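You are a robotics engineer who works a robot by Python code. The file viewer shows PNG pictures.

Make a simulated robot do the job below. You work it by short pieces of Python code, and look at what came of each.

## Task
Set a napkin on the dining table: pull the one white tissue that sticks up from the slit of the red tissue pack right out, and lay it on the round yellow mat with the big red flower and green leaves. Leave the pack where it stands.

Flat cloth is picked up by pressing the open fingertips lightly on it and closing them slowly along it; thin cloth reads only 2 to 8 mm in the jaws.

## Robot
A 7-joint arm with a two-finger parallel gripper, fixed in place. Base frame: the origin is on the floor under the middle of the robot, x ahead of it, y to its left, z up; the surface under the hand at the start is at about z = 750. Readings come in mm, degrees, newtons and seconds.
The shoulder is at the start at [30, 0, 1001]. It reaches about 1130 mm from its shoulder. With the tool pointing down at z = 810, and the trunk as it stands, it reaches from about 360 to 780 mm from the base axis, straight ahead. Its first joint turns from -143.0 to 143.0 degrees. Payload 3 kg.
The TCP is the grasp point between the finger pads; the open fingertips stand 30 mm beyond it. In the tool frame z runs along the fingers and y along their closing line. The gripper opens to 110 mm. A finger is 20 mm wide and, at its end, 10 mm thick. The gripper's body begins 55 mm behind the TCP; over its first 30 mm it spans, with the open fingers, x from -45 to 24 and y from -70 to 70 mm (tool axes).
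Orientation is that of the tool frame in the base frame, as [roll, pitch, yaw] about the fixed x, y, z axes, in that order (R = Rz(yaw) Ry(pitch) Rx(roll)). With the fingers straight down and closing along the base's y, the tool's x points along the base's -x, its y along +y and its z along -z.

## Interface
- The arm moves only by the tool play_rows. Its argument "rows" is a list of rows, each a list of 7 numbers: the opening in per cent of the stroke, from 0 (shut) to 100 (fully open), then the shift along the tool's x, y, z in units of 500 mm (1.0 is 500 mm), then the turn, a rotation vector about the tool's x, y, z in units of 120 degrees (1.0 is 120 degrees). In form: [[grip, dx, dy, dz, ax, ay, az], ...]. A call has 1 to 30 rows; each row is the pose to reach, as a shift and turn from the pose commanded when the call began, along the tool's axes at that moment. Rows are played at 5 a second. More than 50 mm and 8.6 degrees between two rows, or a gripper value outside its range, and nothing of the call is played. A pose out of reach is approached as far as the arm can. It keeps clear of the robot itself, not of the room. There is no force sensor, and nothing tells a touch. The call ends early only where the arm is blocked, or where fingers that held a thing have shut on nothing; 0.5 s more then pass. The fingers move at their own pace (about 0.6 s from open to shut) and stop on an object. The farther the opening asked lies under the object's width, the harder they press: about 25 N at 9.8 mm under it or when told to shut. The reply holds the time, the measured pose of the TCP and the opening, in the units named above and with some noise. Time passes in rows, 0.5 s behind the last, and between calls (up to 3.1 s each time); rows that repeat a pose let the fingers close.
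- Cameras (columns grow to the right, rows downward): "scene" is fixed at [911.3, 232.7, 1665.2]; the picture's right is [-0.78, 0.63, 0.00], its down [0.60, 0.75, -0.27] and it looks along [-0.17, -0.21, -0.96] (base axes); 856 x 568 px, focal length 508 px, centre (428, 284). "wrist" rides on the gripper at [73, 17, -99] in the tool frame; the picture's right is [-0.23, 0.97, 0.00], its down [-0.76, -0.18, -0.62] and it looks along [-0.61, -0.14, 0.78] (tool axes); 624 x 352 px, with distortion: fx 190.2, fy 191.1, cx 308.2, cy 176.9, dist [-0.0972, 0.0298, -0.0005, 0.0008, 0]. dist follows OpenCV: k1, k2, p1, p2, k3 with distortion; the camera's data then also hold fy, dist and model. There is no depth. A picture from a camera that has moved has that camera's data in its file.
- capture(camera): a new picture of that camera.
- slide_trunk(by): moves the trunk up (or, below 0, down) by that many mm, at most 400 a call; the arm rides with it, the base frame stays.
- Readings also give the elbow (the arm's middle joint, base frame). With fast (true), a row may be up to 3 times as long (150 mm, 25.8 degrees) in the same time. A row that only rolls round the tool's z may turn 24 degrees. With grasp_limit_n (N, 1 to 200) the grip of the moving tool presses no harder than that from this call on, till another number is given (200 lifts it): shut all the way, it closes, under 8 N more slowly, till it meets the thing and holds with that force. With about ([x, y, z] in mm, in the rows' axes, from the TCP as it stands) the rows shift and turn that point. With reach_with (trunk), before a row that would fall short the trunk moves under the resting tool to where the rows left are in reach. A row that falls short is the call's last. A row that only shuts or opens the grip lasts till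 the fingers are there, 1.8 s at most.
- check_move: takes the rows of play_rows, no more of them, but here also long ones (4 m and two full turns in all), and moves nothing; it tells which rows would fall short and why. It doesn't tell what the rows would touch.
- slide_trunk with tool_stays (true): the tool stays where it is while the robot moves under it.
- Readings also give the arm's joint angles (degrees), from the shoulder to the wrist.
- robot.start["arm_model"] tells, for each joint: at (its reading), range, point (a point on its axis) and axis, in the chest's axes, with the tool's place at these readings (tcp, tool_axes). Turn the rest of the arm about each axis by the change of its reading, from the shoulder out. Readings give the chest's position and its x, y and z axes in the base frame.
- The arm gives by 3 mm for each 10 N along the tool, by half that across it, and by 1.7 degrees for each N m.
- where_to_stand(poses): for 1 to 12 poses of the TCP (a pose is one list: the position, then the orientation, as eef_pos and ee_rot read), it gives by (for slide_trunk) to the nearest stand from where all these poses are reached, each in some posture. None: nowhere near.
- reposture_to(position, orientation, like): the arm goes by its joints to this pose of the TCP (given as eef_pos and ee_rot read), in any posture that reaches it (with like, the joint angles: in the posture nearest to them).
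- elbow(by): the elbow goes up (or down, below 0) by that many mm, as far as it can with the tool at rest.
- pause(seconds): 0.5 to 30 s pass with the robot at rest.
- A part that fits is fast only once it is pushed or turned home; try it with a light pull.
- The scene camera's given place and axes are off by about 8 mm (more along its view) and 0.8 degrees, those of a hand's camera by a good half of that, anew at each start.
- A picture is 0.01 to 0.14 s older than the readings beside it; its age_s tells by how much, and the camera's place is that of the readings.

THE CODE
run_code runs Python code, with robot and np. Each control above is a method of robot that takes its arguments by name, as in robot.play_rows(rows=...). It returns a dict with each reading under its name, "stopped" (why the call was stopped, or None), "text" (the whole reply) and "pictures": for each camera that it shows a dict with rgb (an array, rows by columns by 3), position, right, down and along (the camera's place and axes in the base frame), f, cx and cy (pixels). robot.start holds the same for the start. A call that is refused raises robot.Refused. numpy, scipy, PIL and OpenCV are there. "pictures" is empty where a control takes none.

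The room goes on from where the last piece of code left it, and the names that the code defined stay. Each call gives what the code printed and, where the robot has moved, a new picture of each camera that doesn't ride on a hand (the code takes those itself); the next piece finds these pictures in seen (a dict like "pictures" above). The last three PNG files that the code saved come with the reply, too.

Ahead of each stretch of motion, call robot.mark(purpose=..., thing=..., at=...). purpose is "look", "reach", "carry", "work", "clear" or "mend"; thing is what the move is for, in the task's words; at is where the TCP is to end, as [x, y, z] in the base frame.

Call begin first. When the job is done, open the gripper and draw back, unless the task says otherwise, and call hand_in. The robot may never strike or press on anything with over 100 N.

Request:
begin()

```text
The code runs in /workdir/runs/start0.
clock: 0.0
eef_pos: [483.8, -96.4, 1044.9]
ee_rot: [180.0, 0.0, -180.0]
width: 110.0
joint angles: [7.2, 7.6, 7.5, 27.4, -18.6, 16.1, -0.4]
elbow: [323.9, -96.4, 1460.4]
trunk travel left (down, up): [-379.0, 111.0]
chest position: [0.8, -0.3, 1085.2]
chest axes: [[1.0, -0.0002, -0.0005], [0.0002, 1.0, 0.0], [0.0005, 0.0, 1.0]]
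at 0 s; pictures: scene
```

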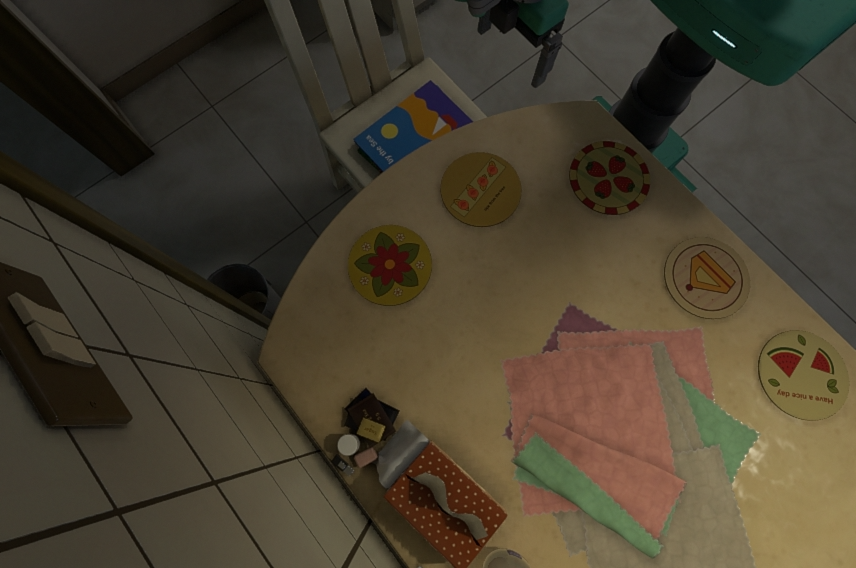

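```python
from PIL import Image
import cv2
s=robot.start
print({k:v for k,v in s.items() if k not in('pictures','text')})
p=s['pictures']['scene']
print({k:v for k,v in p.items() if k!='rgb'})
def enh(rgb,g=0.6):
    return (255*(rgb/255.)**g).astype(np.uint8)
im=Image.fromarray(enh(p['rgb']))
im.crop((320,370,560,568)).resize((1200,990),Image.LANCZOS).save('a.png')
im.resize((1712,1136),Image.LANCZOS).save('b.png')
w=robot.capture(camera='wrist')
pw=w['pictures']['wrist']
print({k:v for k,v in pw.items() if k!='rgb'})
Image.fromarray(enh(pw['rgb'])).resize((1248,704),Image.LANCZOS).save('c.png')
```

```text
{'stopped': None, 'clock': 0.0, 'eef_pos': [483.8, -96.4, 1044.9], 'ee_rot': [180.0, 0.0, -180.0], 'width': 110.0, 'joint angles': [7.2, 7.6, 7.5, 27.4, -18.6, 16.1, -0.4], 'elbow': [323.9, -96.4, 1460.4], 'trunk travel left (down, up)': [-379.0, 111.0], 'chest position': [0.8, -0.3, 1085.2], 'chest axes': [[1.0, -0.0002, -0.0005], [0.0002, 1.0, 0.0], [0.0005, 0.0, 1.0]], 'arm_model': {'at': [7.15, 7.63, 7.48, 27.43, -18.62, 16.06, -0.42], 'range': [[-141.0, 141.0], [-24.0, 37.0], [-36.0, 36.0], [-17.0, 37.0], [-164.0, 164.0], [-39.0, 39.0], [-172.0, 172.0]], 'point': [[29.5, 0.0, -83.5], [57.7, -3.5, 142.3], [111.8, -19.8, 274.3], [324.7, -95.2, 377.3], [378.4, -95.6, 329.3], [483.8, -96.4, 157.2], [483.8, -96.4, 97.2]], 'axis': [[0.0005, 0.0, -1.0], [0.3736, 2.9766, 0.0001], [1.8285, -0.2294, -0.7771], [0.8795, 3.7842, 0.952], [0.7458, -0.0057, -0.6662], [0.0228, 2.9999, -0.0004], [0.0008, -0.0001, -1.0]], 'slides': [False, False, False, False, False, False, False], 'tcp': [483.9, -96.4, -37.8], 'tool_axes': [[-1.0, 0.0003, -0.0008], [0.0003, 1.0, -0.0001], [0.0008, -0.0001, -1.0]]}}
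{'position': array([ 911.3,  232.7, 1665.2]), 'right': array([-0.7802,  0.6255,  0.    ]), 'down': array([ 0.6021,  0.751 , -0.2711]), 'along': array([-0.1696, -0.2115, -0.9625]), 'f': 507.8, 'cx': 428.0, 'cy': 284.0, 'age_s': 0.115}
{'position': array([ 410.6,  -79.3, 1143.6]), 'right': array([0.2272, 0.9738, 0.0015]), 'down': array([ 0.7619, -0.1787,  0.6226]), 'along': array([ 0.6065, -0.1404, -0.7825]), 'f': 190.2, 'cx': 308.2, 'cy': 176.9, 'fy': 191.1, 'dist': array([-0.0972,  0.0298, -0.0005,  0.0008,  0.    ]), 'model': 'radial', 'age_s': 0.111}
at 0 s; pictures: a.png, b.png, c.png
```

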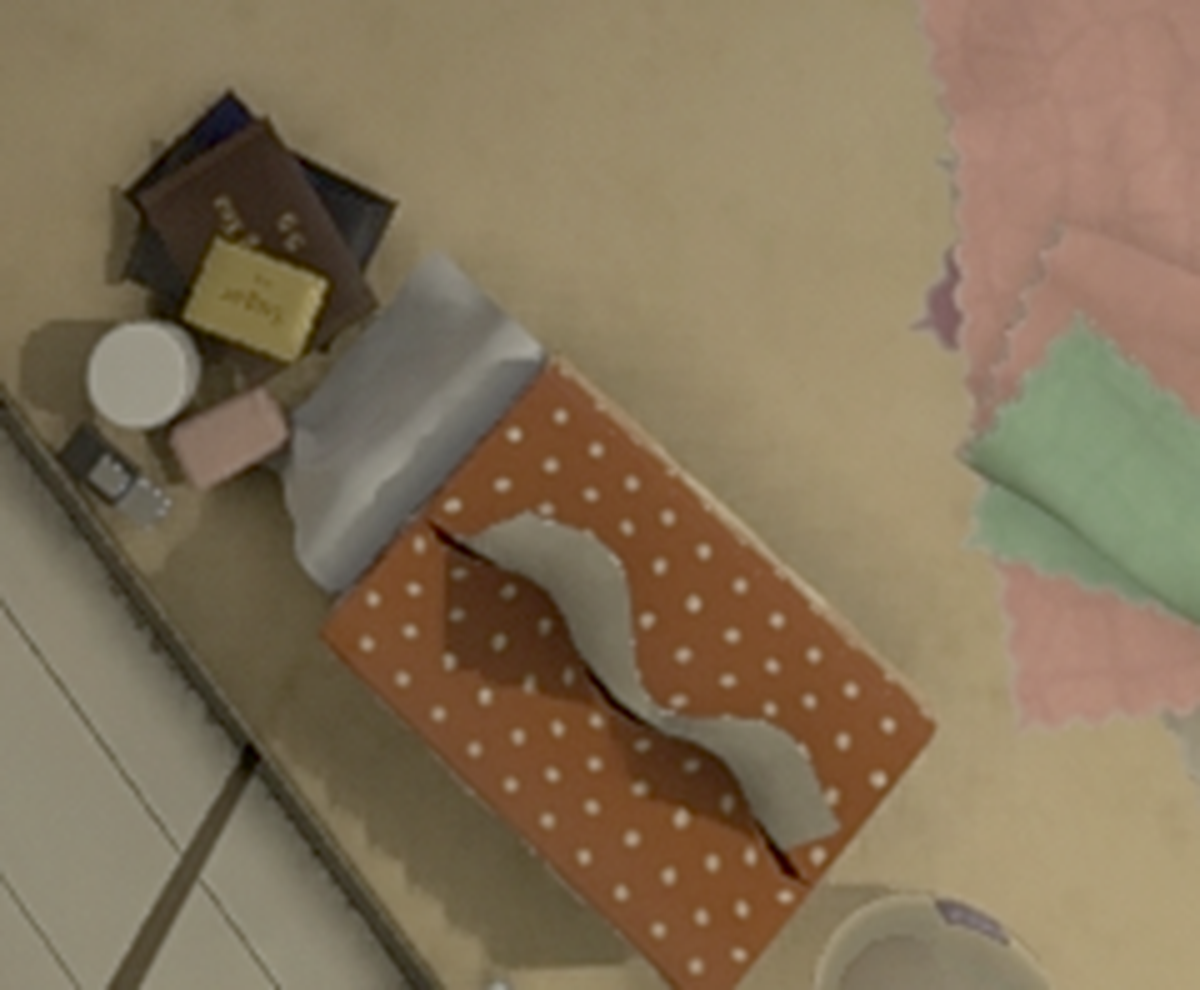

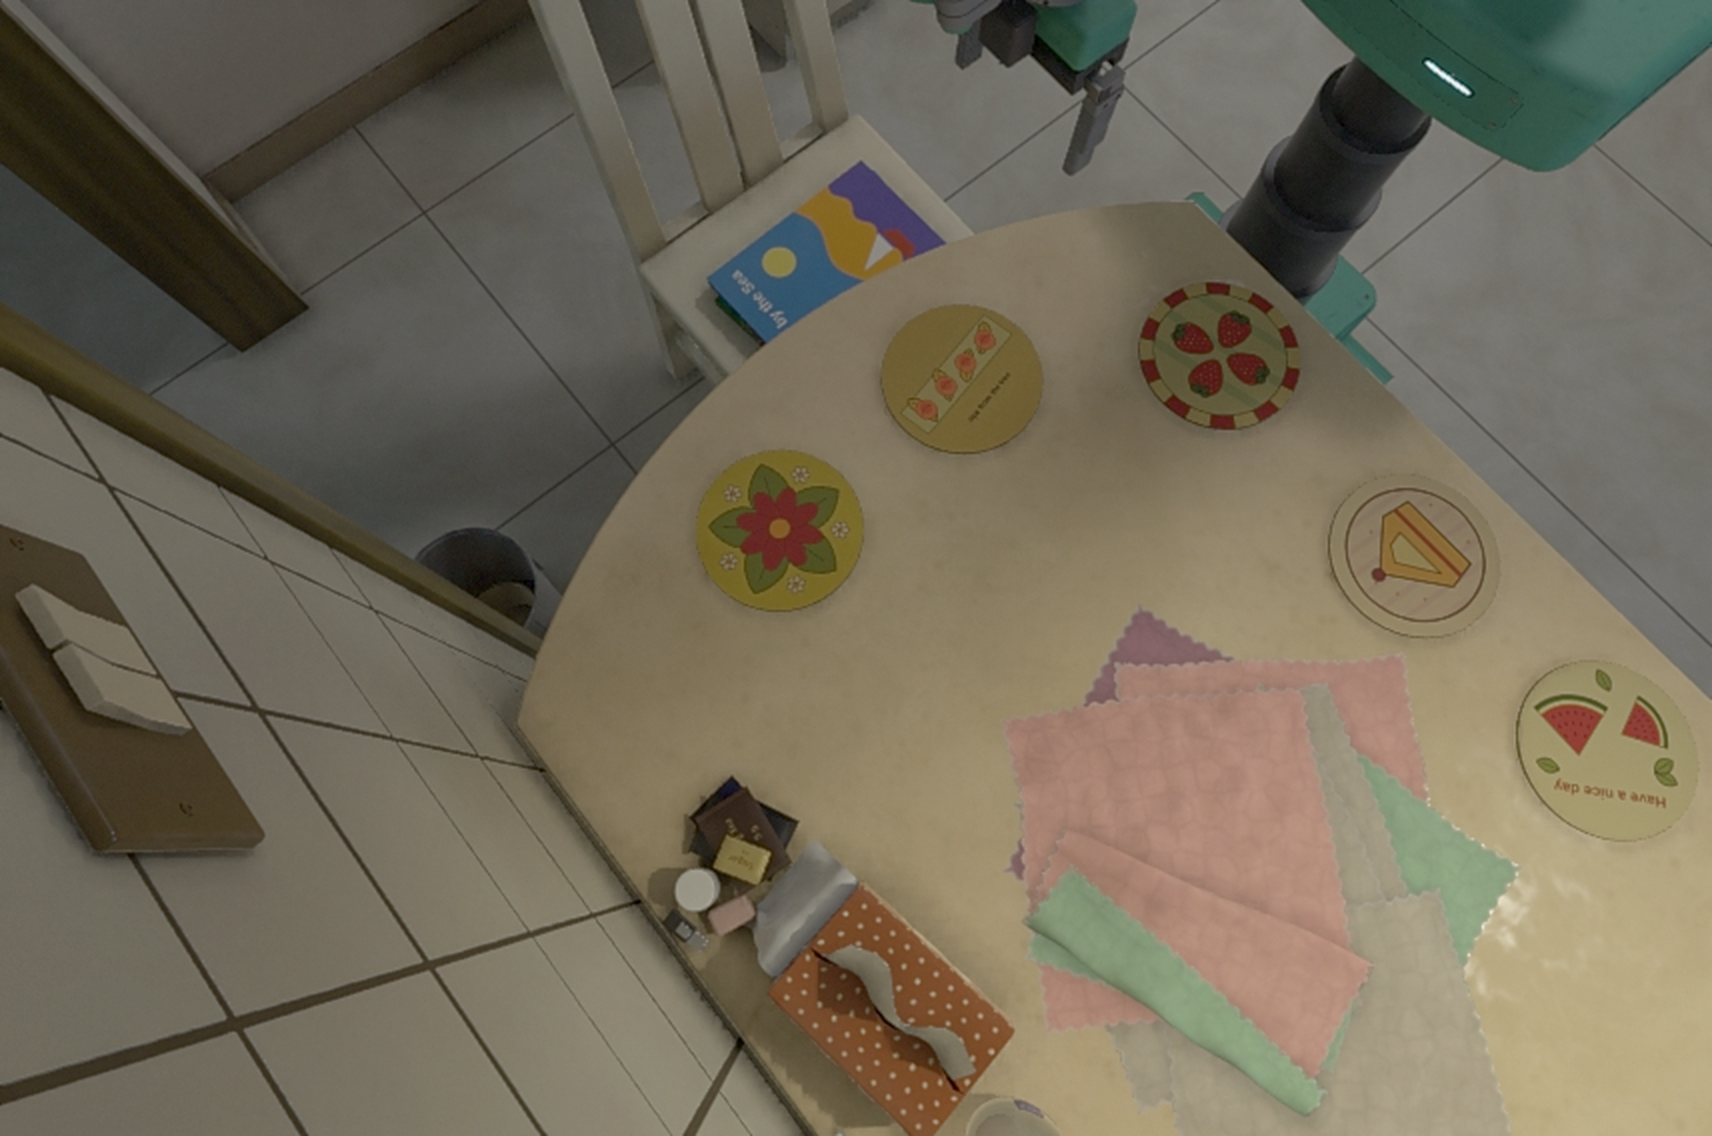

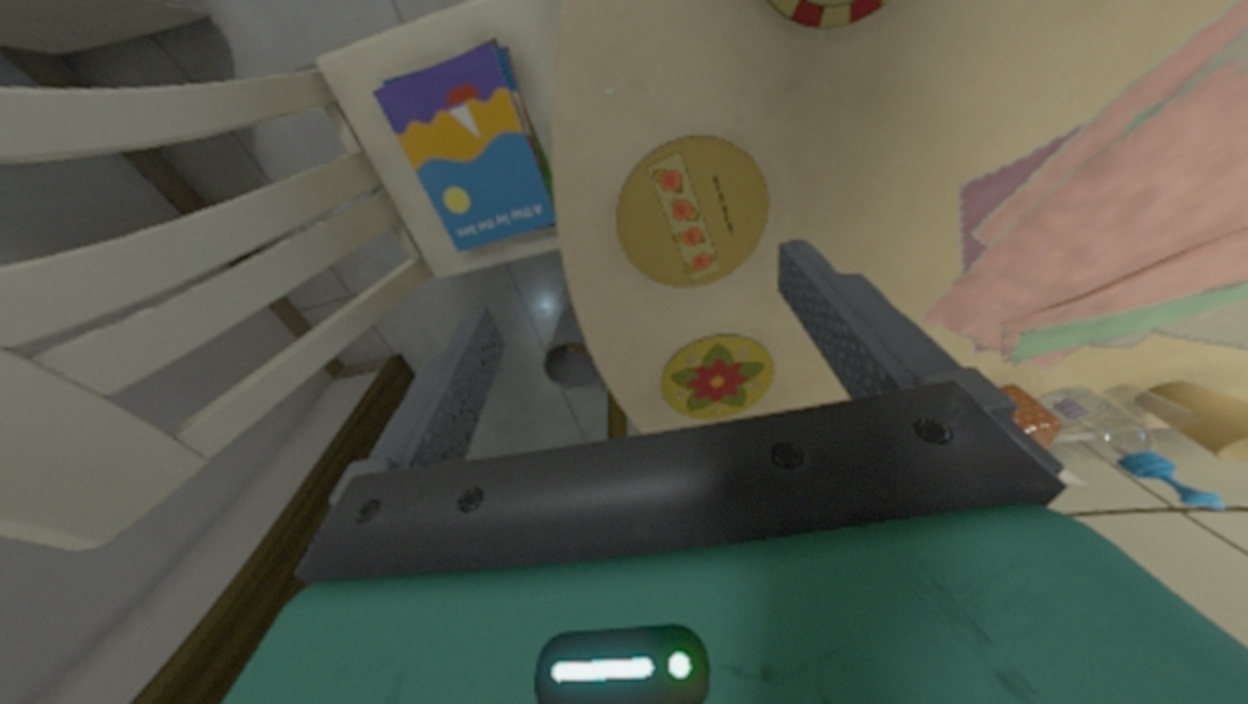

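```python
from scipy.spatial.transform import Rotation as Rot
def ray(p,u,v):
    if 'dist' in p:
        K=np.array([[p['f'],0,p['cx']],[0,p['fy'],p['cy']],[0,0,1.]])
        x,y=cv2.undistortPointsIter(np.array([[[u,v]]],float),K,np.array(p['dist']),None,None,(3,100,1e-9))[0,0]
    else:
        x,y=(u-p['cx'])/p['f'],(v-p['cy'])/p['f']
    d=x*np.array(p['right'])+y*np.array(p['down'])+np.array(p['along'])
    return np.array(p['position'],float),d/np.linalg.norm(d)
def onz(p,u,v,z):
    o,d=ray(p,u,v); return o+d*(z-o[2])/d[2]
def proj(p,P):
    d=np.array(P,float)-p['position']
    c=np.array([d@p['right'],d@p['down'],d@p['along']])
    x,y=c[:2]/c[2]
    if 'dist' in p:
        k1,k2,p1,p2,k3=p['dist']; r2=x*x+y*y; f=1+k1*r2+k2*r2**2+k3*r2**3
        x,y=x*f+2*p1*x*y+p2*(r2+2*x*x), y*f+p1*(r2+2*y*y)+2*p2*x*y
        return np.array([p['cx']+p['f']*x,p['cy']+p['fy']*y])
    return np.array([p['cx']+p['f']*x,p['cy']+p['f']*y])
def tri(*obs):
    A=np.zeros((3,3));b=np.zeros(3);rs=[]
    for p,u,v in obs:
        o,d=ray(p,u,v);M=np.eye(3)-np.outer(d,d);A+=M;b+=M@o;rs.append((o,M))
    X=np.linalg.solve(A,b)
    return X.round(1),[round(float(np.linalg.norm(M@(X-o))),1) for o,M in rs]
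np.set_printoptions(suppress=True,precision=2)
S0=p;W0=pw
print('flower',tri((S0,390,264.5),(W0,358.5,190.5)),onz(S0,390,264.5,752))
print('peach mat',tri((S0,481,189),(W0,346.5,106.5)),onz(S0,481,189,752))
print('purple corner',tri((S0,571,304),(W0,481,93)))
print('pink corner',tri((S0,503,361),(W0,464,158)))
print('mat edge',onz(S0,348,265,752),onz(S0,432,265,752),onz(S0,390,224.5,752),onz(S0,390,305.5,752))
def c(u,v): return 320+u/5,370+v/5
for z in (750,800,830):
    print(z)
    for n,uv in dict(c1=(555,355),c2=(935,722),c3=(322,632),c4=(700,1020),s1=(430,522),s2=(803,880),t1=(530,513),t2=(610,550),t3=(650,705),t4=(770,722),t5=(838,828)).items():
        print(n,onz(S0,*c(*uv),z))
print('wall',onz(S0,259,362,750),onz(S0,407,568,750))
print('glass',onz(S0,505,568,850))
```

```text
flower (array([782.4, -31.3, 767.7]), [6.9, 6.9]) [782.45 -42.72 752.  ]
peach mat (array([550.4, -40.7, 770.7]), [8.9, 8.9]) [547.06 -54.46 752.  ]
purple corner (array([574. , 228.7, 771.6]), [2.0, 2.0])
pink corner (array([734.1, 233.4, 769.9]), [7.0, 7.0])
mat edge [844.93 -91.54 752.  ] [721.18   7.68 752.  ] [ 732.96 -107.08  752.  ] [830.93  20.32 752.  ]
750
c1 [921.75 254.03 750.  ]
c2 [896.3  423.71 750.  ]
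c3 [1038.24  274.31  750.  ]
c4 [1013.76  443.05  750.  ]
s1 [988.67 269.67 750.  ]
s2 [961.31 432.59 750.  ]
t1 [960.45 288.62 750.  ]
t2 [946.71 314.7  750.  ]
t3 [966.83 360.49 750.  ]
t4 [939.05 389.44 750.  ]
t5 [942.3  427.96 750.  ]
800
c1 [921.18 252.87 800.  ]
c2 [897.12 413.28 800.  ]
c3 [1031.31  272.04  800.  ]
c4 [1008.16  431.56  800.  ]
s1 [984.44 267.65 800.  ]
s2 [958.58 421.67 800.  ]
t1 [957.76 285.57 800.  ]
t2 [944.77 310.22 800.  ]
t3 [963.8  353.51 800.  ]
t4 [937.53 380.88 800.  ]
t5 [940.61 417.3  800.  ]
830
c1 [920.84 252.17 830.  ]
c2 [897.61 407.02 830.  ]
c3 [1027.15  270.67  830.  ]
c4 [1004.8   424.66  830.  ]
s1 [981.9  266.44 830.  ]
s2 [956.94 415.12 830.  ]
t1 [956.15 283.73 830.  ]
t2 [943.61 307.53 830.  ]
t3 [961.98 349.32 830.  ]
t4 [936.62 375.74 830.  ]
t5 [939.59 410.89 830.  ]
wall [1077.67  -44.66  750.  ] [1075.1   382.74  750.  ]
glass [947.03 454.67 850.  ]
at 0 s; pictures: none, as the robot has not moved
```

```python
print(onz(W0,358.5,190.5,752),onz(W0,346.5,106.5,752))
def Rzy(z,y):
    z=np.array(z,float);z/=np.linalg.norm(z);y=np.array(y,float);y=y-z*(y@z);y/=np.linalg.norm(y)
    return np.column_stack([np.cross(y,z),y,z])
def eul(R): return Rot.from_matrix(R).as_euler('xyz',degrees=True)
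def pose(P,R): return [float(a) for a in P]+[float(a) for a in eul(R)]
r=robot.where_to_stand(poses=[pose([955,345,870],Rzy([1,0.35,-1],[0,1,0]))])
print(r)
```

```text
[793.78 -22.99 752.  ] [552.47 -30.85 752.  ]
{'stopped': None, 'text': 'by: None', 'by': None, 'pictures': {}}
at 0 s; pictures: scene
```

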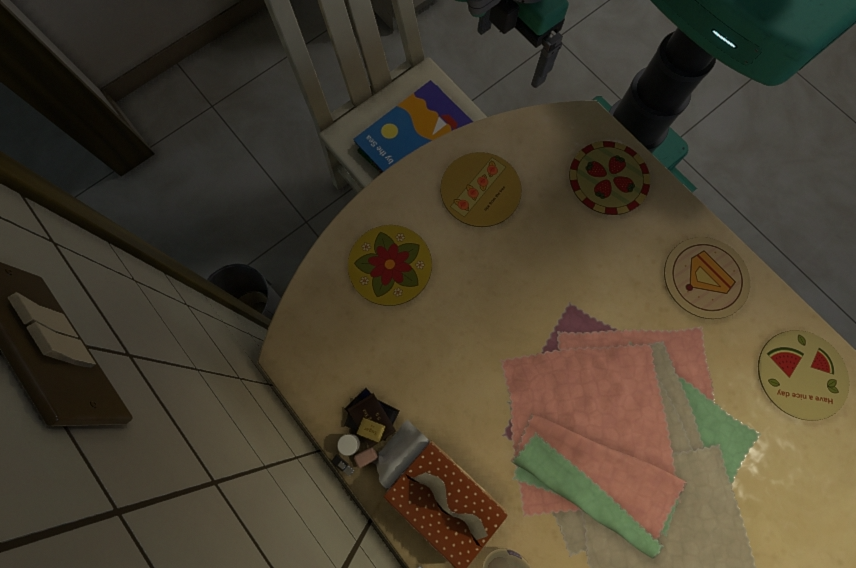

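```python
import time
def zdir(az,el): 
    az,el=np.radians([az,el]); return np.array([np.cos(el)*np.cos(az),np.cos(el)*np.sin(az),-np.sin(el)])
t=time.time()
for P in ([950,310,860],[955,350,860]):
  for az in (20,45,70):
    out=[]
    for el in (0,15,25,35,45,55):
        z=zdir(az,el); y=np.array([-np.sin(np.radians(az)),np.cos(np.radians(az)),0])
        out.append(robot.where_to_stand(poses=[pose(P,Rzy(z,y))])['by'])
    print(P,az,out,time.time()-t)
```

```text
code4:11: UserWarning: Gimbal lock detected. Setting third angle to zero since it is not possible to uniquely determine all angles.
  out.append(robot.where_to_stand(poses=[pose(P,Rzy(z,y))])['by'])
[950, 310, 860] 20 [-100.0, -100.0, -100.0, None, None, None] 0.7926039695739746
[950, 310, 860] 45 [-200.0, -200.0, None, None, None, None] 1.6488394737243652
[950, 310, 860] 70 [None, None, None, None, None, None] 2.439638137817383
[955, 350, 860] 20 [-200.0, -100.0, None, None, None, None] 3.2311336994171143
[955, 350, 860] 45 [None, None, None, None, None, None] 4.034964084625244
[955, 350, 860] 70 [None, None, None, None, None, None] 4.795380592346191
at 0 s; pictures: scene
```

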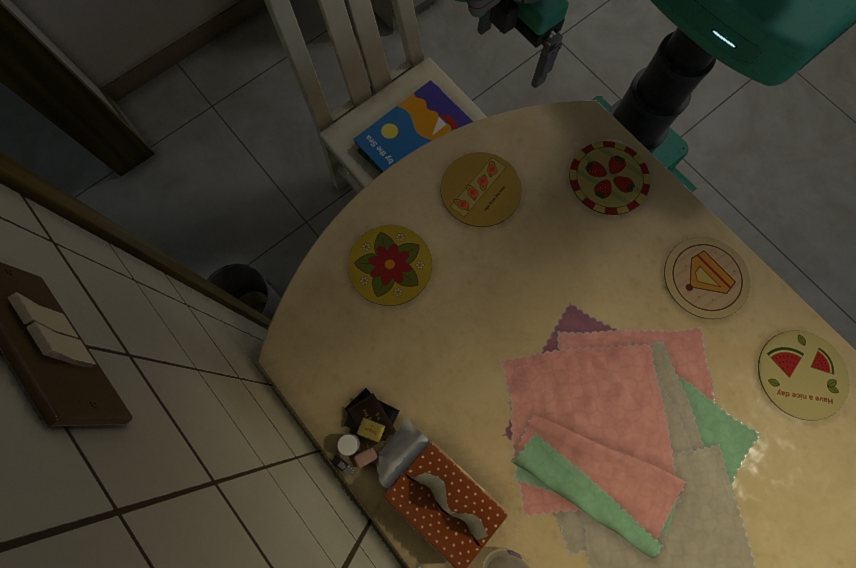

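```python
import warnings; warnings.filterwarnings('ignore')
from scipy.optimize import least_squares, minimize
AM=s['arm_model']; q0=np.array(AM['at']); RG=np.array(AM['range']); PT=np.array(AM['point']); AX=np.array(AM['axis'])
def fk(q,chest=np.array([0.8,-0.3,1085.2]),pts=False):
    R=np.eye(3);t=np.zeros(3);L=[]
    for i in range(7):
        L.append(R@PT[i]+t+chest)
        Ri=Rot.from_rotvec(AX[i]*np.radians(q[i]-q0[i])).as_matrix()
        t=t+R@(PT[i]-Ri@PT[i]);R=R@Ri
    P=R@np.array(AM['tcp'])+t+chest; Rt=R@np.array(AM['tool_axes']).T
    return (P,Rt,np.array(L)) if pts else (P,Rt)
print(fk(q0,pts=True))
print(fk(np.zeros(7),pts=True))
for uv in [(600,101),(700,196),(856,347),(470,125),(370,180),(300,270)]: print(uv,onz(S0,*uv,750))
# max horizontal reach of wrist point J6
for hz in (-300,-200,-100,0,100,150,200,300):
    best=None
    for k in range(6):
        x0=np.random.uniform(RG[1:4,0],RG[1:4,1]) if k else np.array([30,0,0.])
        def W(x):
            q=q0.copy();q[1:4]=x;return fk(q,np.zeros(3),True)[2][5]-[29.5,0,0]
        r=minimize(lambda x:-np.hypot(*W(x)[:2]),x0,bounds=RG[1:4],constraints={'type':'eq','fun':lambda x:W(x)[2]-hz},method='SLSQP')
        if r.success and (best is None or r.fun<best.fun):best=r
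    print(hz,None if best is None else (best.fun,best.x))
```

```text
(array([ 484.7,  -96.7, 1047.4]), array([[-1.,  0.,  0.],
       [ 0.,  1., -0.],
       [-0., -0., -1.]]), array([[  30.3,   -0.3, 1001.7],
       [  58.5,   -3.8, 1227.5],
       [ 112.6,  -20.1, 1359.5],
       [ 325.5,  -95.5, 1462.5],
       [ 379.2,  -95.9, 1414.5],
       [ 484.6,  -96.7, 1242.4],
       [ 484.6,  -96.7, 1182.4]]))
(array([ 279.94,   -9.71, 2018.14]), array([[ 1.,  0., -0.],
       [-0.,  1., -0.],
       [ 0.,  0.,  1.]]), array([[  30.3 ,   -0.3 , 1001.7 ],
       [  58.72,   -0.25, 1227.5 ],
       [  58.69,   -9.68, 1370.77],
       [ 221.88,   -9.71, 1557.83],
       [ 221.88,   -9.71, 1629.86],
       [ 279.95,   -9.71, 1823.14],
       [ 279.97,   -9.71, 1883.14]]))
(600, 101) [222.52 -53.33 750.  ]
(700, 196) [219.69 226.1  750.  ]
(856, 347) [219.95 608.36 750.  ]
(470, 125) [ 470.54 -179.13  750.  ]
(370, 180) [ 705.65 -208.01  750.  ]
(300, 270) [ 921.33 -140.92  750.  ]
-300 (np.float64(-490.93381043127897), array([35.83,  0.27,  3.64]))
-200 (np.float64(-569.1479955052782), array([32.03,  0.31,  3.64]))
-100 (np.float64(-620.7466475241079), array([28.66,  0.33,  3.64]))
0 (np.float64(-652.3695587828219), array([25.52,  0.35,  3.64]))
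100 (np.float64(-666.9918380253908), array([22.5 ,  0.35,  3.64]))
150 (np.float64(-668.3450529063805), array([21.  ,  0.35,  3.64]))
200 (np.float64(-665.7848136671419), array([19.51,  0.35,  3.64]))
300 (np.float64(-648.656063240875), array([16.47,  0.35,  3.64]))
at 0 s; pictures: none, as the robot has not moved
```

```python
def cap(cam,n=1):
    ps=[robot.capture(camera=cam)['pictures'][cam] for _ in range(n)]
    p=dict(ps[-1]);p['rgb']=np.mean([q['rgb'].astype(float) for q in ps],0)
    for k in('position','right','down','along'):p[k]=np.mean([q[k] for q in ps],0)
    return p
def show(p,box,k,name,g=0.6):
    im=Image.fromarray(enh(p['rgb'],g))
    if box: im=im.crop(box)
    im.resize((int(im.width*k),int(im.height*k)),Image.BICUBIC).save(name)
S0=cap('scene',6);W0=cap('wrist',6)
show(S0,(380,430,520,568),8,'a.png')
show(W0,(484,170,624,280),8,'b.png')
def maxr(az,el,zz=860,head=19):
    z=zdir(az,el); y=np.array([-np.sin(np.radians(az)),np.cos(np.radians(az)),0]);R=Rzy(z,y)
    lo,hi=850,1100
    for _ in range(6):
        m=(lo+hi)/2;P=[30+m*np.cos(np.radians(head)),m*np.sin(np.radians(head)),zz]
        b=robot.where_to_stand(poses=[pose(P,R)])['by']
        if b is None:hi=m
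        else: lo=m;bb=b
    return (round(lo),bb) if lo>850 else None
for az in (19,40,60,80):
    print(az,[(el,maxr(az,el)) for el in (5,20,30,40,50,60)])
```

```text
19 [(5, (1006, -300.0)), (20, (995, -200.0)), (30, (975, -100.0)), (40, (952, -100.0)), (50, (924, -100.0)), (60, (889, 0.0))]
40 [(5, (987, -300.0)), (20, (975, -200.0)), (30, (959, -200.0)), (40, (940, -100.0)), (50, (912, -100.0)), (60, (881, -100.0))]
60 [(5, (932, -200.0)), (20, (924, -200.0)), (30, (912, -100.0)), (40, (901, -100.0)), (50, (881, -100.0)), (60, (858, -100.0))]
80 [(5, (854, -200.0)), (20, (854, -200.0)), (30, None), (40, None), (50, None), (60, None)]
at 0 s; pictures: scene, a.png, b.png
```

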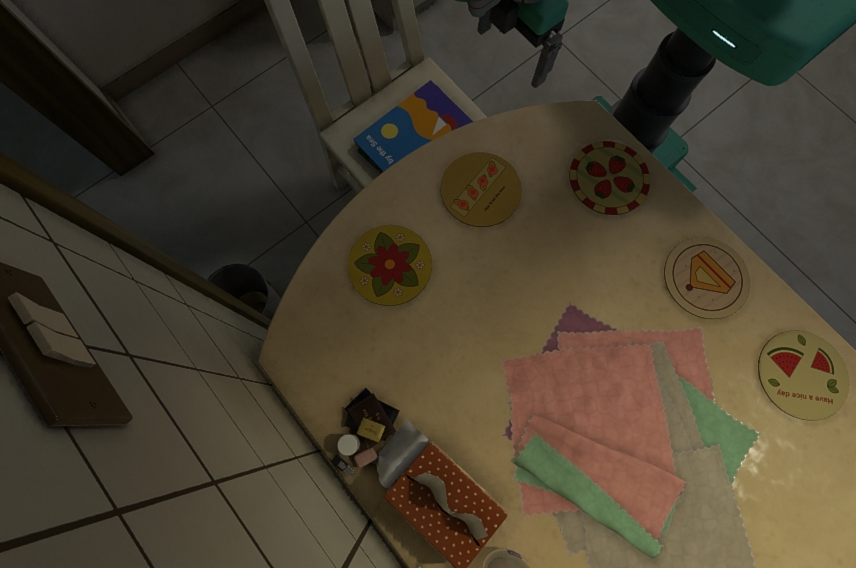

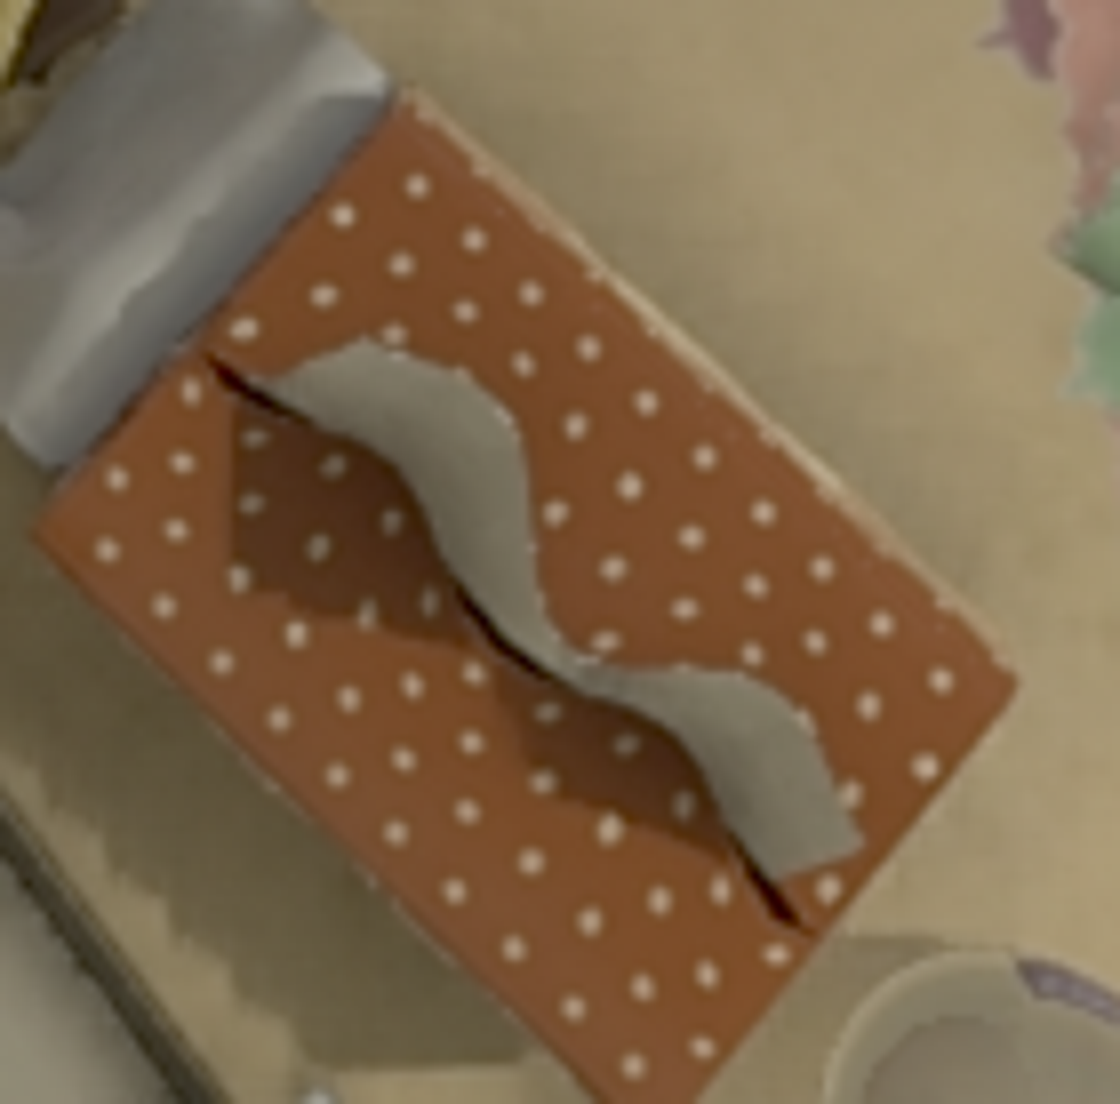

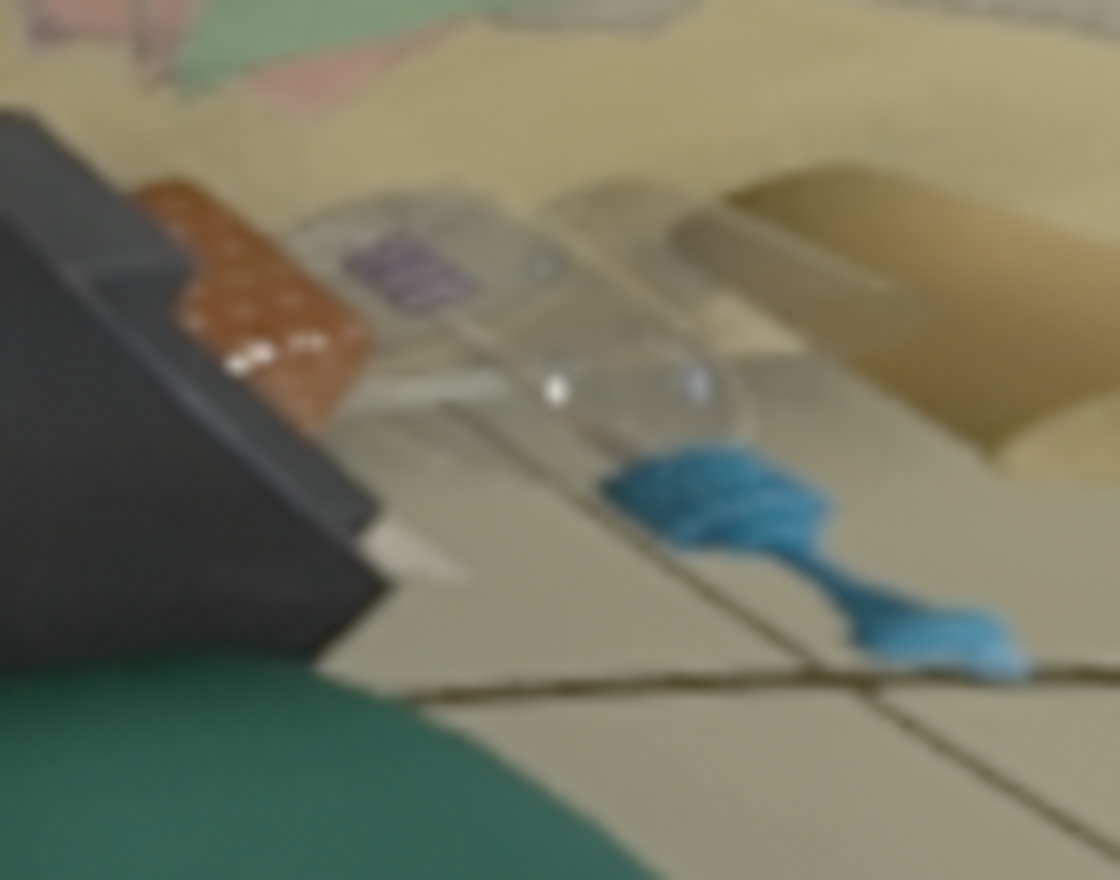

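```python
def a_(u,v): return 380+u/8-.5,430+v/8-.5
def b_(u,v): return 484+u/8-.5,170+v/8-.5
print('pack corner top',tri((S0,*a_(1020,680)),(W0,*b_(376,340))))
print('pack corner bottom',onz(W0,*b_(180,175),750))
print('tissue corner',tri((S0,*a_(865,843)),(W0,*b_(478,578))))
print('bottle base',onz(W0,*b_(420,240),750))
o,d=ray(W0,*b_(1020,670)); 
for x in (940,970,1000):print(o+d*(x-o[0])/d[0])
# fingertips in the scene view: calibration check
for sy in(1,-1): print(proj(S0,[483.8,-96.4+sy*60,1014.9]))
show(S0,(440,0,600,110),7,'a.png')
show(S0,(580,0,856,220),4,'b.png')
```

```text
pack corner top (array([896.2, 407.1, 839.8]), [2.6, 2.6])
pack corner bottom [909.2  426.21 750.  ]
tissue corner (array([934.5, 397.6, 901.3]), [3.3, 3.3])
bottle base [972.38 538.46 750.  ]
[940.   486.58 930.09]
[970.   518.65 917.99]
[1000.    550.72  905.89]
[539.07  93.61]
[486.64  41.18]
at 0 s; pictures: a.png, b.png
```

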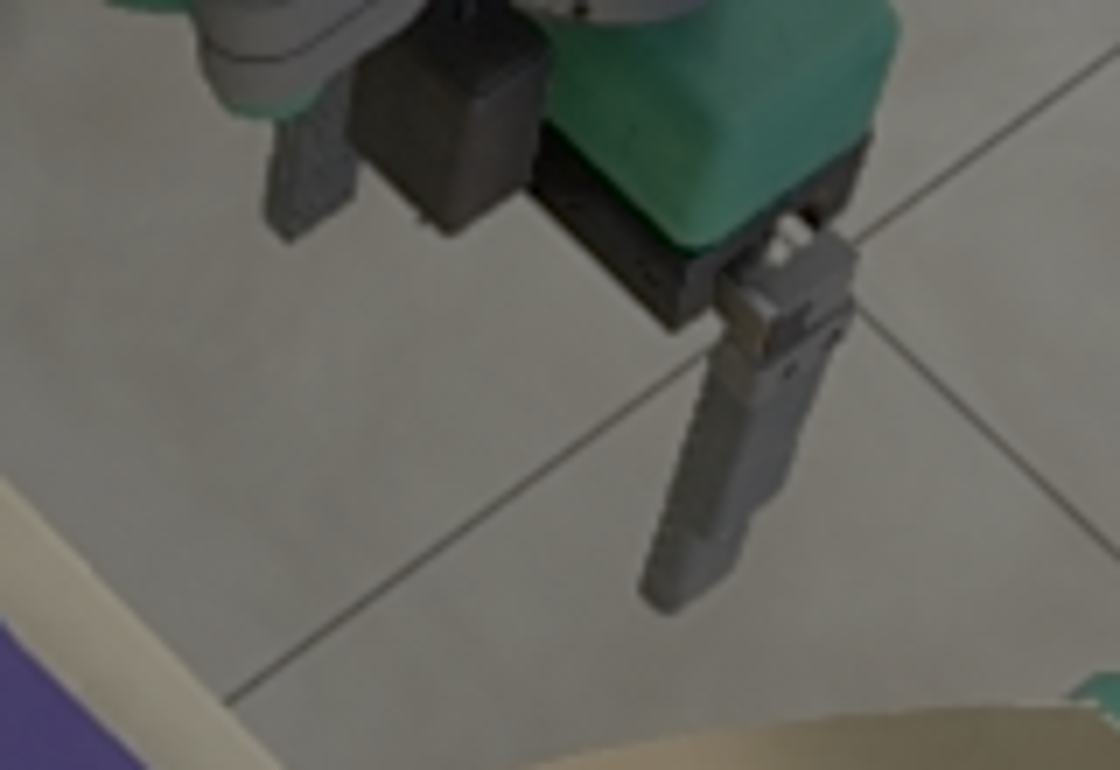

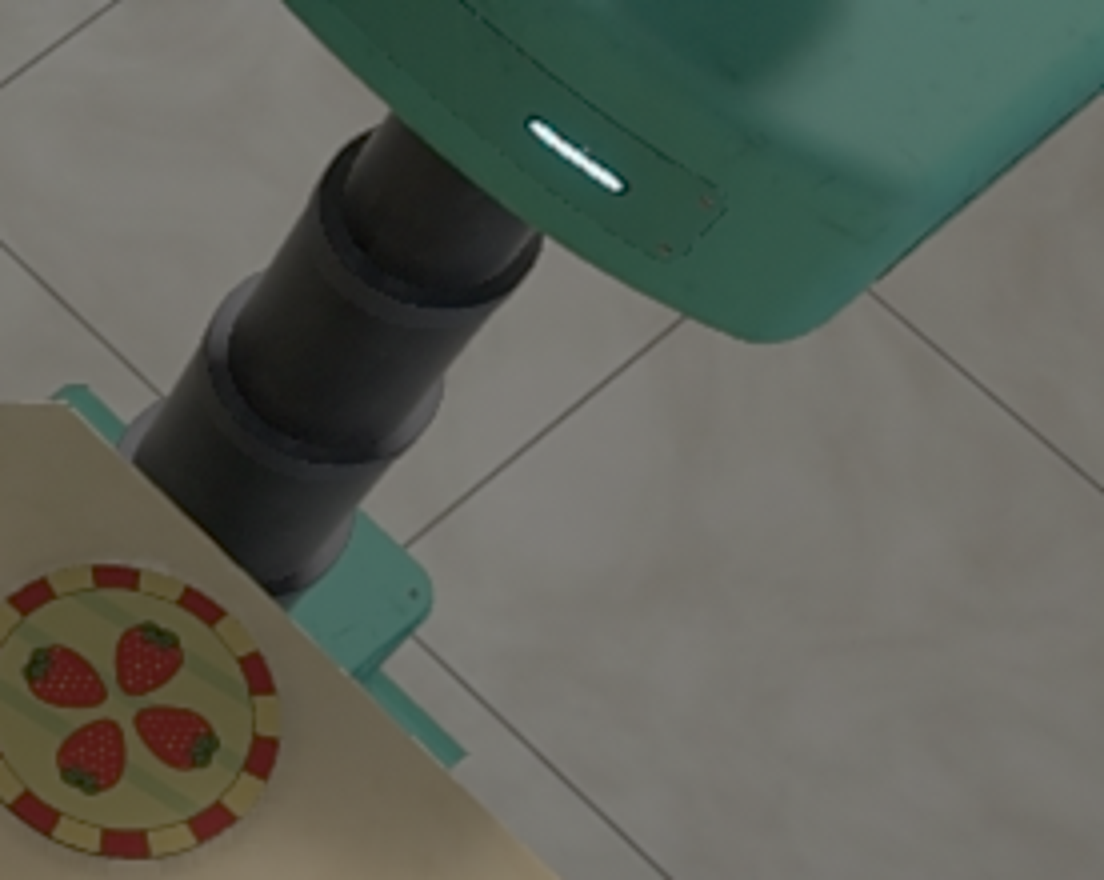

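```python
o,d=ray(S0,724,48);print('led',o+d*(0-o[1])/d[1])
for z in (800,850,900):print(onz(S0,772,95,z),onz(S0,700,57,z))
CP=np.array(s['eef_pos'],float);CR=Rot.from_euler('xyz',s['ee_rot'],degrees=True).as_matrix()
def row(P,R,g,P0=None,R0=None):
    P0=CP if P0 is None else P0;R0=CR if R0 is None else R0
    return [float(g)]+list(map(float,R0.T@(np.array(P)-P0)/500))+list(map(float,Rot.from_matrix(R0.T@R).as_rotvec(degrees=True)/120))
def RB(az,el):
    z=zdir(az,el);x=np.array([np.sin(np.radians(az)),-np.cos(np.radians(az)),0]);return np.column_stack([x,np.cross(z,x),z])
T=np.array([970,358,872.])
for el in (25,30,35):
  for dz in (100,150,200):
    R=RB(21,el);P=T-30*R[:,2]+[0,0,dz]
    print(el,dz,robot.check_move(rows=[row(P-130*R[:,2],R,50),row(P,R,50)])['text'])
```

```text
led [-162.66    0.    671.65]
[-14.79 165.13 800.  ] [ 30.31  14.5  800.  ]
[ 38.73 169.04 850.  ] [ 81.22  27.11 850.  ]
[ 92.25 172.94 900.  ] [132.14  39.72 900.  ]
25 100 every row is in reach
25 150 every row is in reach
25 200 every row is in reach
30 100 would fall short: row 2 (row 2: the arm can't take that pose from this posture; short by 6.0 mm and 0.0 degrees; no clear posture reaches the last pose from here; it does with the tool turned by [5.0, -14.0, 0.0] degrees about the base axes; with reach_with the robot looks for a place from which the rows are in reach)
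30 150 would fall short: row 2 (row 2: the arm can't take that pose from this posture; short by 6.0 mm and 0.0 degrees; no clear posture reaches the last pose from here; it does with the tool turned by [5.0, -14.0, 0.0] degrees about the base axes; with reach_with the robot looks for a place from which the rows are in reach)
30 200 would fall short: row 2 (row 2: the arm can't take that pose from this posture; short by 10.0 mm and 0.0 degrees; no clear posture reaches the last pose from here; it does with the tool turned by [5.0, -14.0, 0.0] degrees about the base axes; with reach_with the robot looks for a place from which the rows are in reach)
35 100 would fall short: row 2 (row 2: the arm can't take that pose from this posture; short by 21.0 mm and 0.0 degrees; no clear posture reaches the last pose from here; it does with the tool turned by [5.0, -14.0, 0.0] degrees about the base axes; with reach_with the robot looks for a place from which the rows are in reach)
35 150 would fall short: row 2 (row 2: the arm can't take that pose from this posture; short by 23.0 mm and 0.0 degrees; no clear posture reaches the last pose from here; it does with the tool turned by [5.0, -14.0, 0.0] degrees about the base axes; with reach_with the robot looks for a place from which the rows are in reach)
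35 200 would fall short: row 2 (row 2: the arm can't take that pose from this posture; short by 30.0 mm and 0.0 degrees; no clear posture reaches the last pose from here; it does with the tool turned by [5.0, -14.0, 0.0] degrees about the base axes; with reach_with the robot looks for a place from which the rows are in reach)
at 0 s; pictures: scene
```

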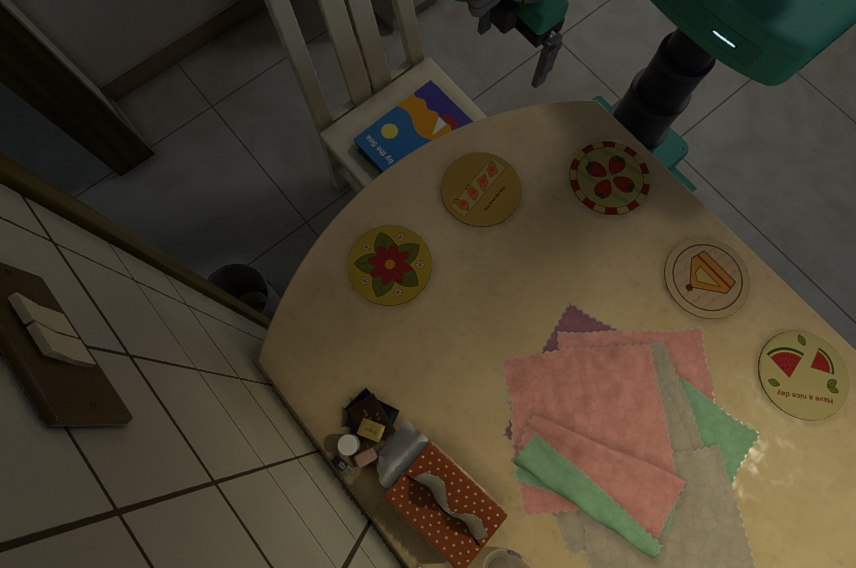

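```python
from scipy.spatial.transform import Slerp
from scipy.interpolate import PchipInterpolator
CG=100.
def plan(wps,v=35,w=6.5,nmin=3):
    Ps=np.array([CP]+[np.array(a[0],float) for a in wps]);Rs=Rot.from_matrix([CR]+[a[1] for a in wps]);G=[CG]+[a[2] for a in wps]
    c=[max(np.linalg.norm(Ps[i+1]-Ps[i])/v,np.degrees((Rs[i].inv()*Rs[i+1]).magnitude())/w,1e-3) for i in range(len(wps))]
    t=np.r_[0,np.cumsum(c)];n=max(nmin,int(np.ceil(t[-1]+2)))
    sp=np.minimum(1,np.minimum(np.arange(1,n+1),np.arange(n,0,-1))/3.);u=np.clip(np.cumsum(sp)/sp.sum()*t[-1],0,t[-1])
    PP=PchipInterpolator(t,Ps)(u);RR=Slerp(t,Rs)(u).as_matrix();GG=np.interp(u,t,G)
    return list(zip(PP,RR,GG))
def rep(r): print({k:r[k] for k in('stopped','clock','eef_pos','ee_rot','width','joint angles','elbow','trunk travel left (down, up)') if k in r})
def play(pl,**kw):
    global CP,CR,CG,last
    rows=[row(*a) for a in pl]
    ck=robot.check_move(rows=rows)['text']
    if 'every row' not in ck: print('NOT MOVED',ck);return None
    r=robot.play_rows(rows=rows,**kw);last=r;rep(r)
    CP,CR,CG=np.array(pl[-1][0],float),pl[-1][1],pl[-1][2]
    if r['stopped']:
        print(r['text']);CP=np.array(r['eef_pos'],float);CR=Rot.from_euler('xyz',r['ee_rot'],degrees=True).as_matrix()
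    return r
robot.mark(purpose='reach',thing='white tissue',at=[835,292,1070])
pl=plan([([835,292,1070],RB(20,28),55)]);print(len(pl))
r=play(pl)
W1=cap('wrist',4);S1=cap('scene',4)
show(W1,None,2.5,'a.png');show(S1,None,2,'b.png')
```

```text
21
{'stopped': None, 'clock': 5.5, 'eef_pos': [836.4, 289.7, 1071.1], 'ee_rot': [-118.0, 0.2, -70.0], 'width': 60.1, 'joint angles': [11.8, 18.8, -25.4, 13.7, -37.5, -0.4, -23.8], 'elbow': [443.3, 150.2, 1296.0], 'trunk travel left (down, up)': [-379.0, 111.0]}
at 6 s; pictures: scene, a.png, b.png
```

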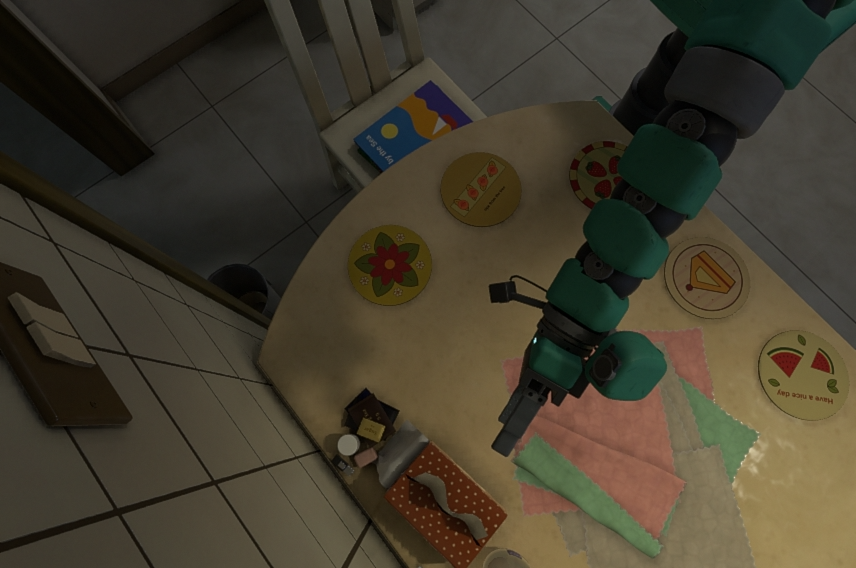

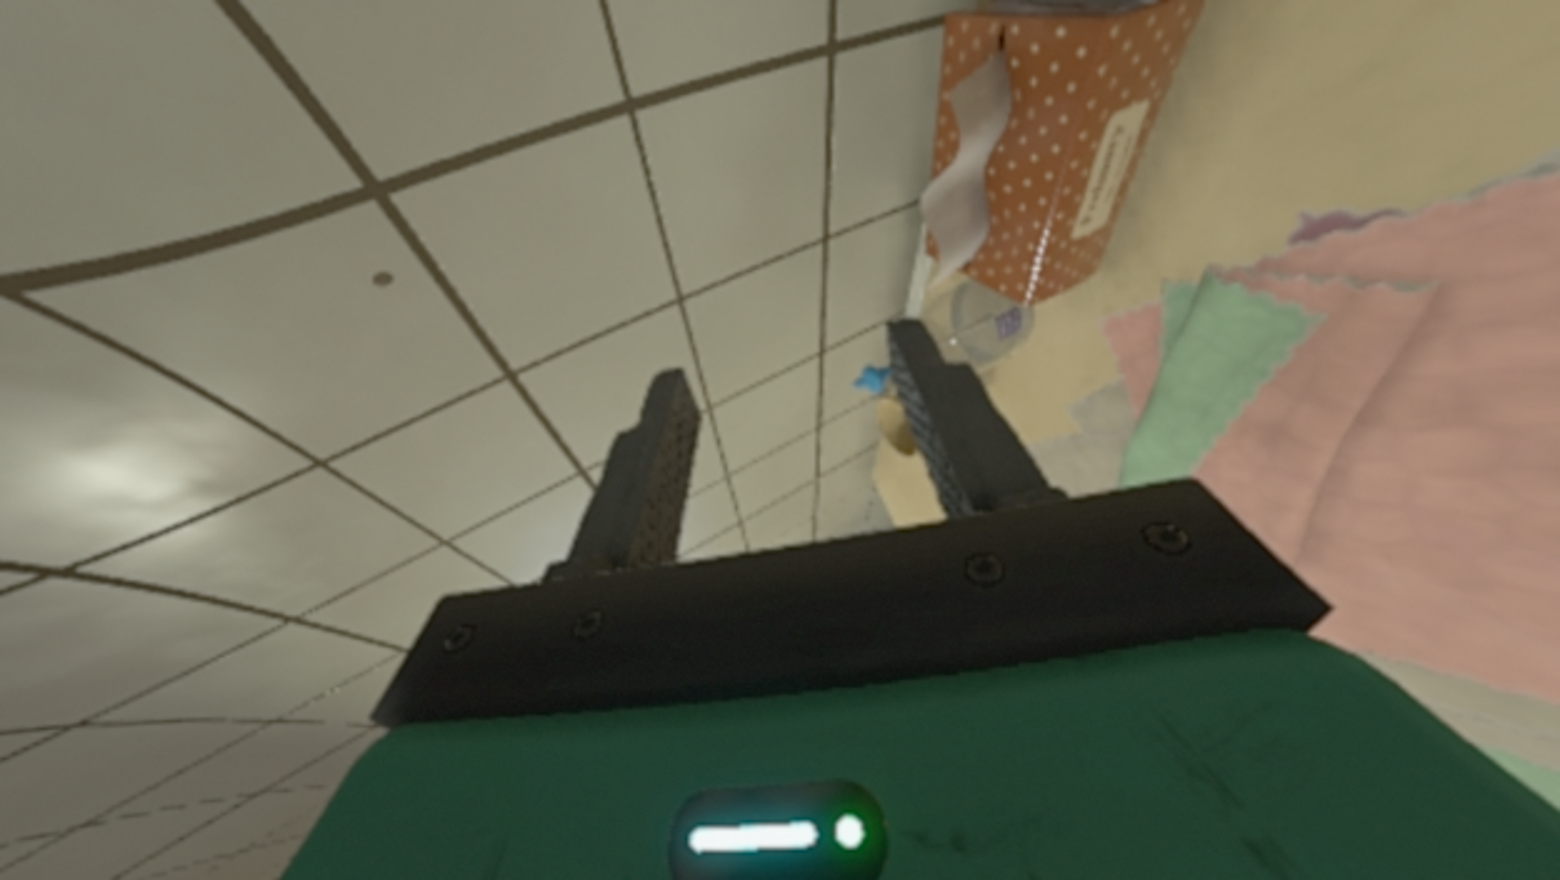

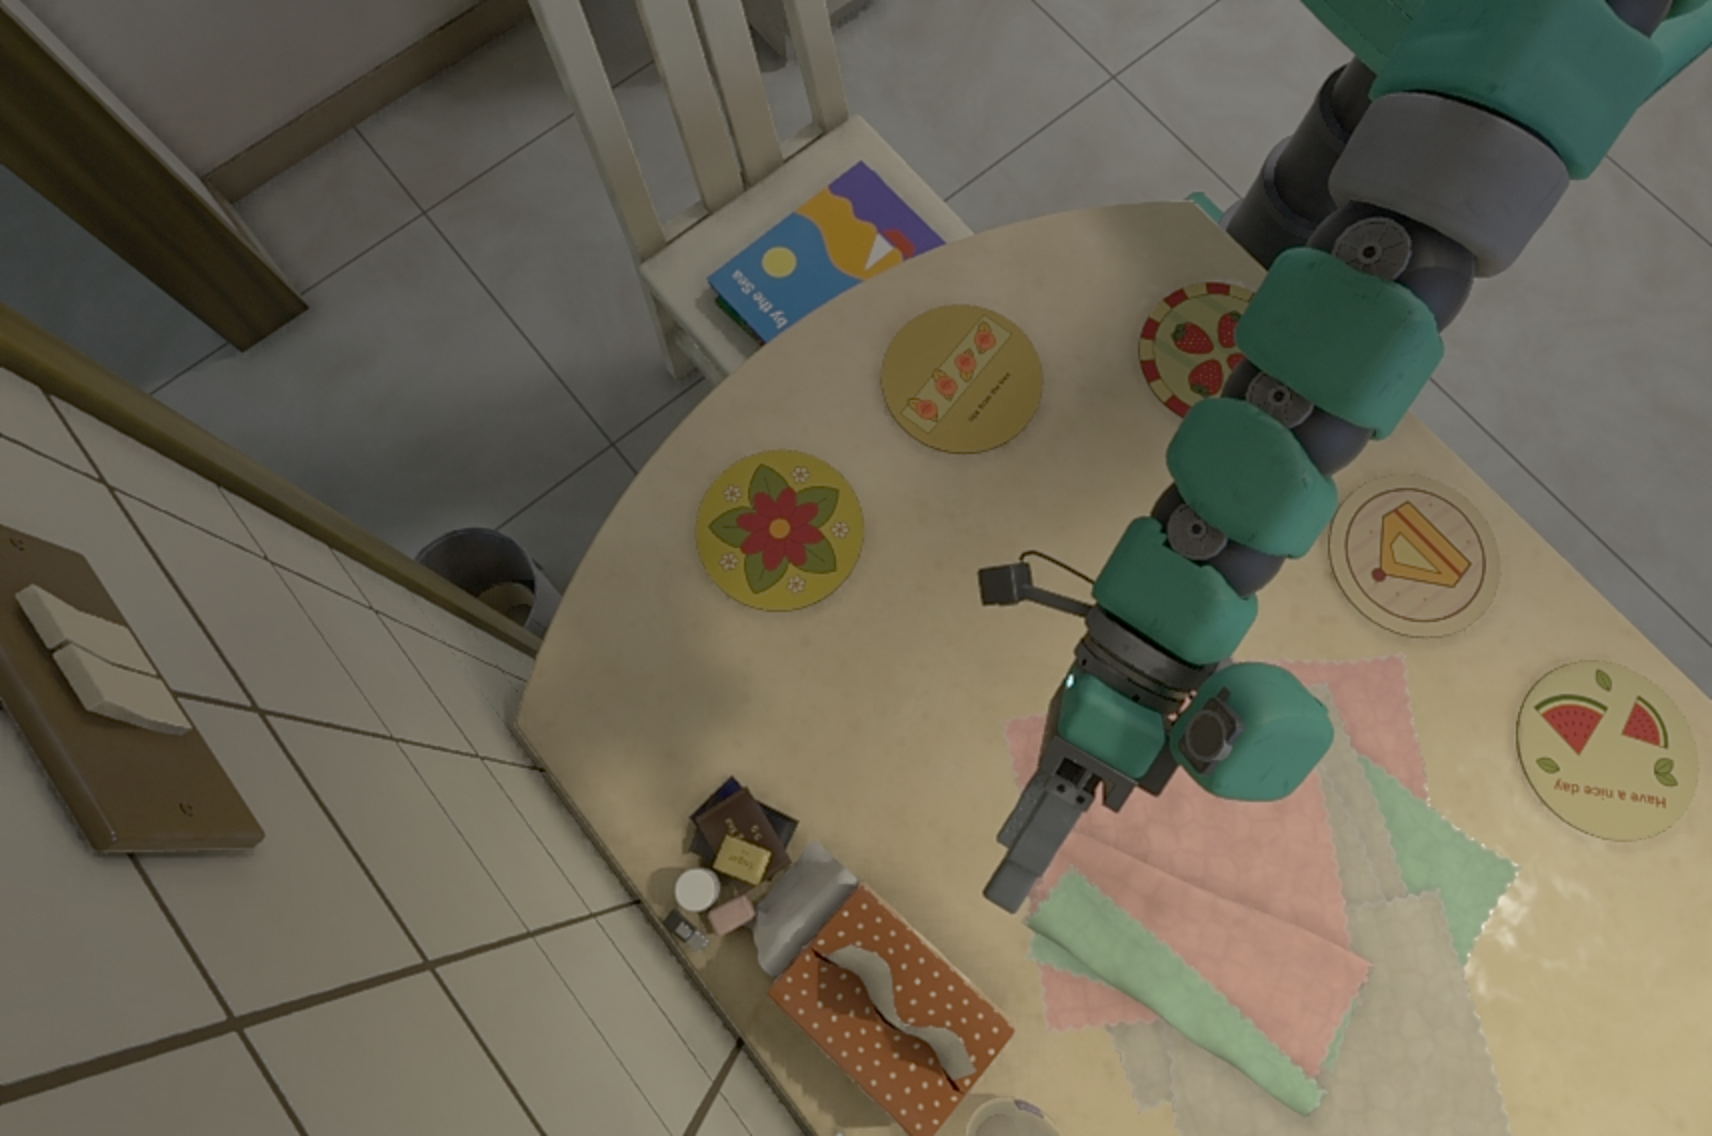

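```python
r1=last
robot.mark(purpose='reach',thing='white tissue',at=[835,292,935])
r=robot.slide_trunk(by=-135);rep(r);r2=r;CP=CP+[0,0,-135]
W2=cap('wrist',4);S2=cap('scene',4)
show(W2,None,2.5,'a.png');show(W1,(340,0,500,140),8,'b.png');show(W2,(260,0,440,140),8,'c.png')
```

```text
{'stopped': None, 'clock': 7.8, 'eef_pos': [835.4, 289.4, 936.2], 'ee_rot': [-118.2, 0.1, -70.0], 'width': 60.1, 'joint angles': [12.2, 18.8, -25.6, 13.6, -42.9, -0.4, -18.1], 'elbow': [442.7, 151.8, 1162.1], 'trunk travel left (down, up)': [-244.0, 246.0]}
at 8 s; pictures: scene, a.png, b.png, c.png
```

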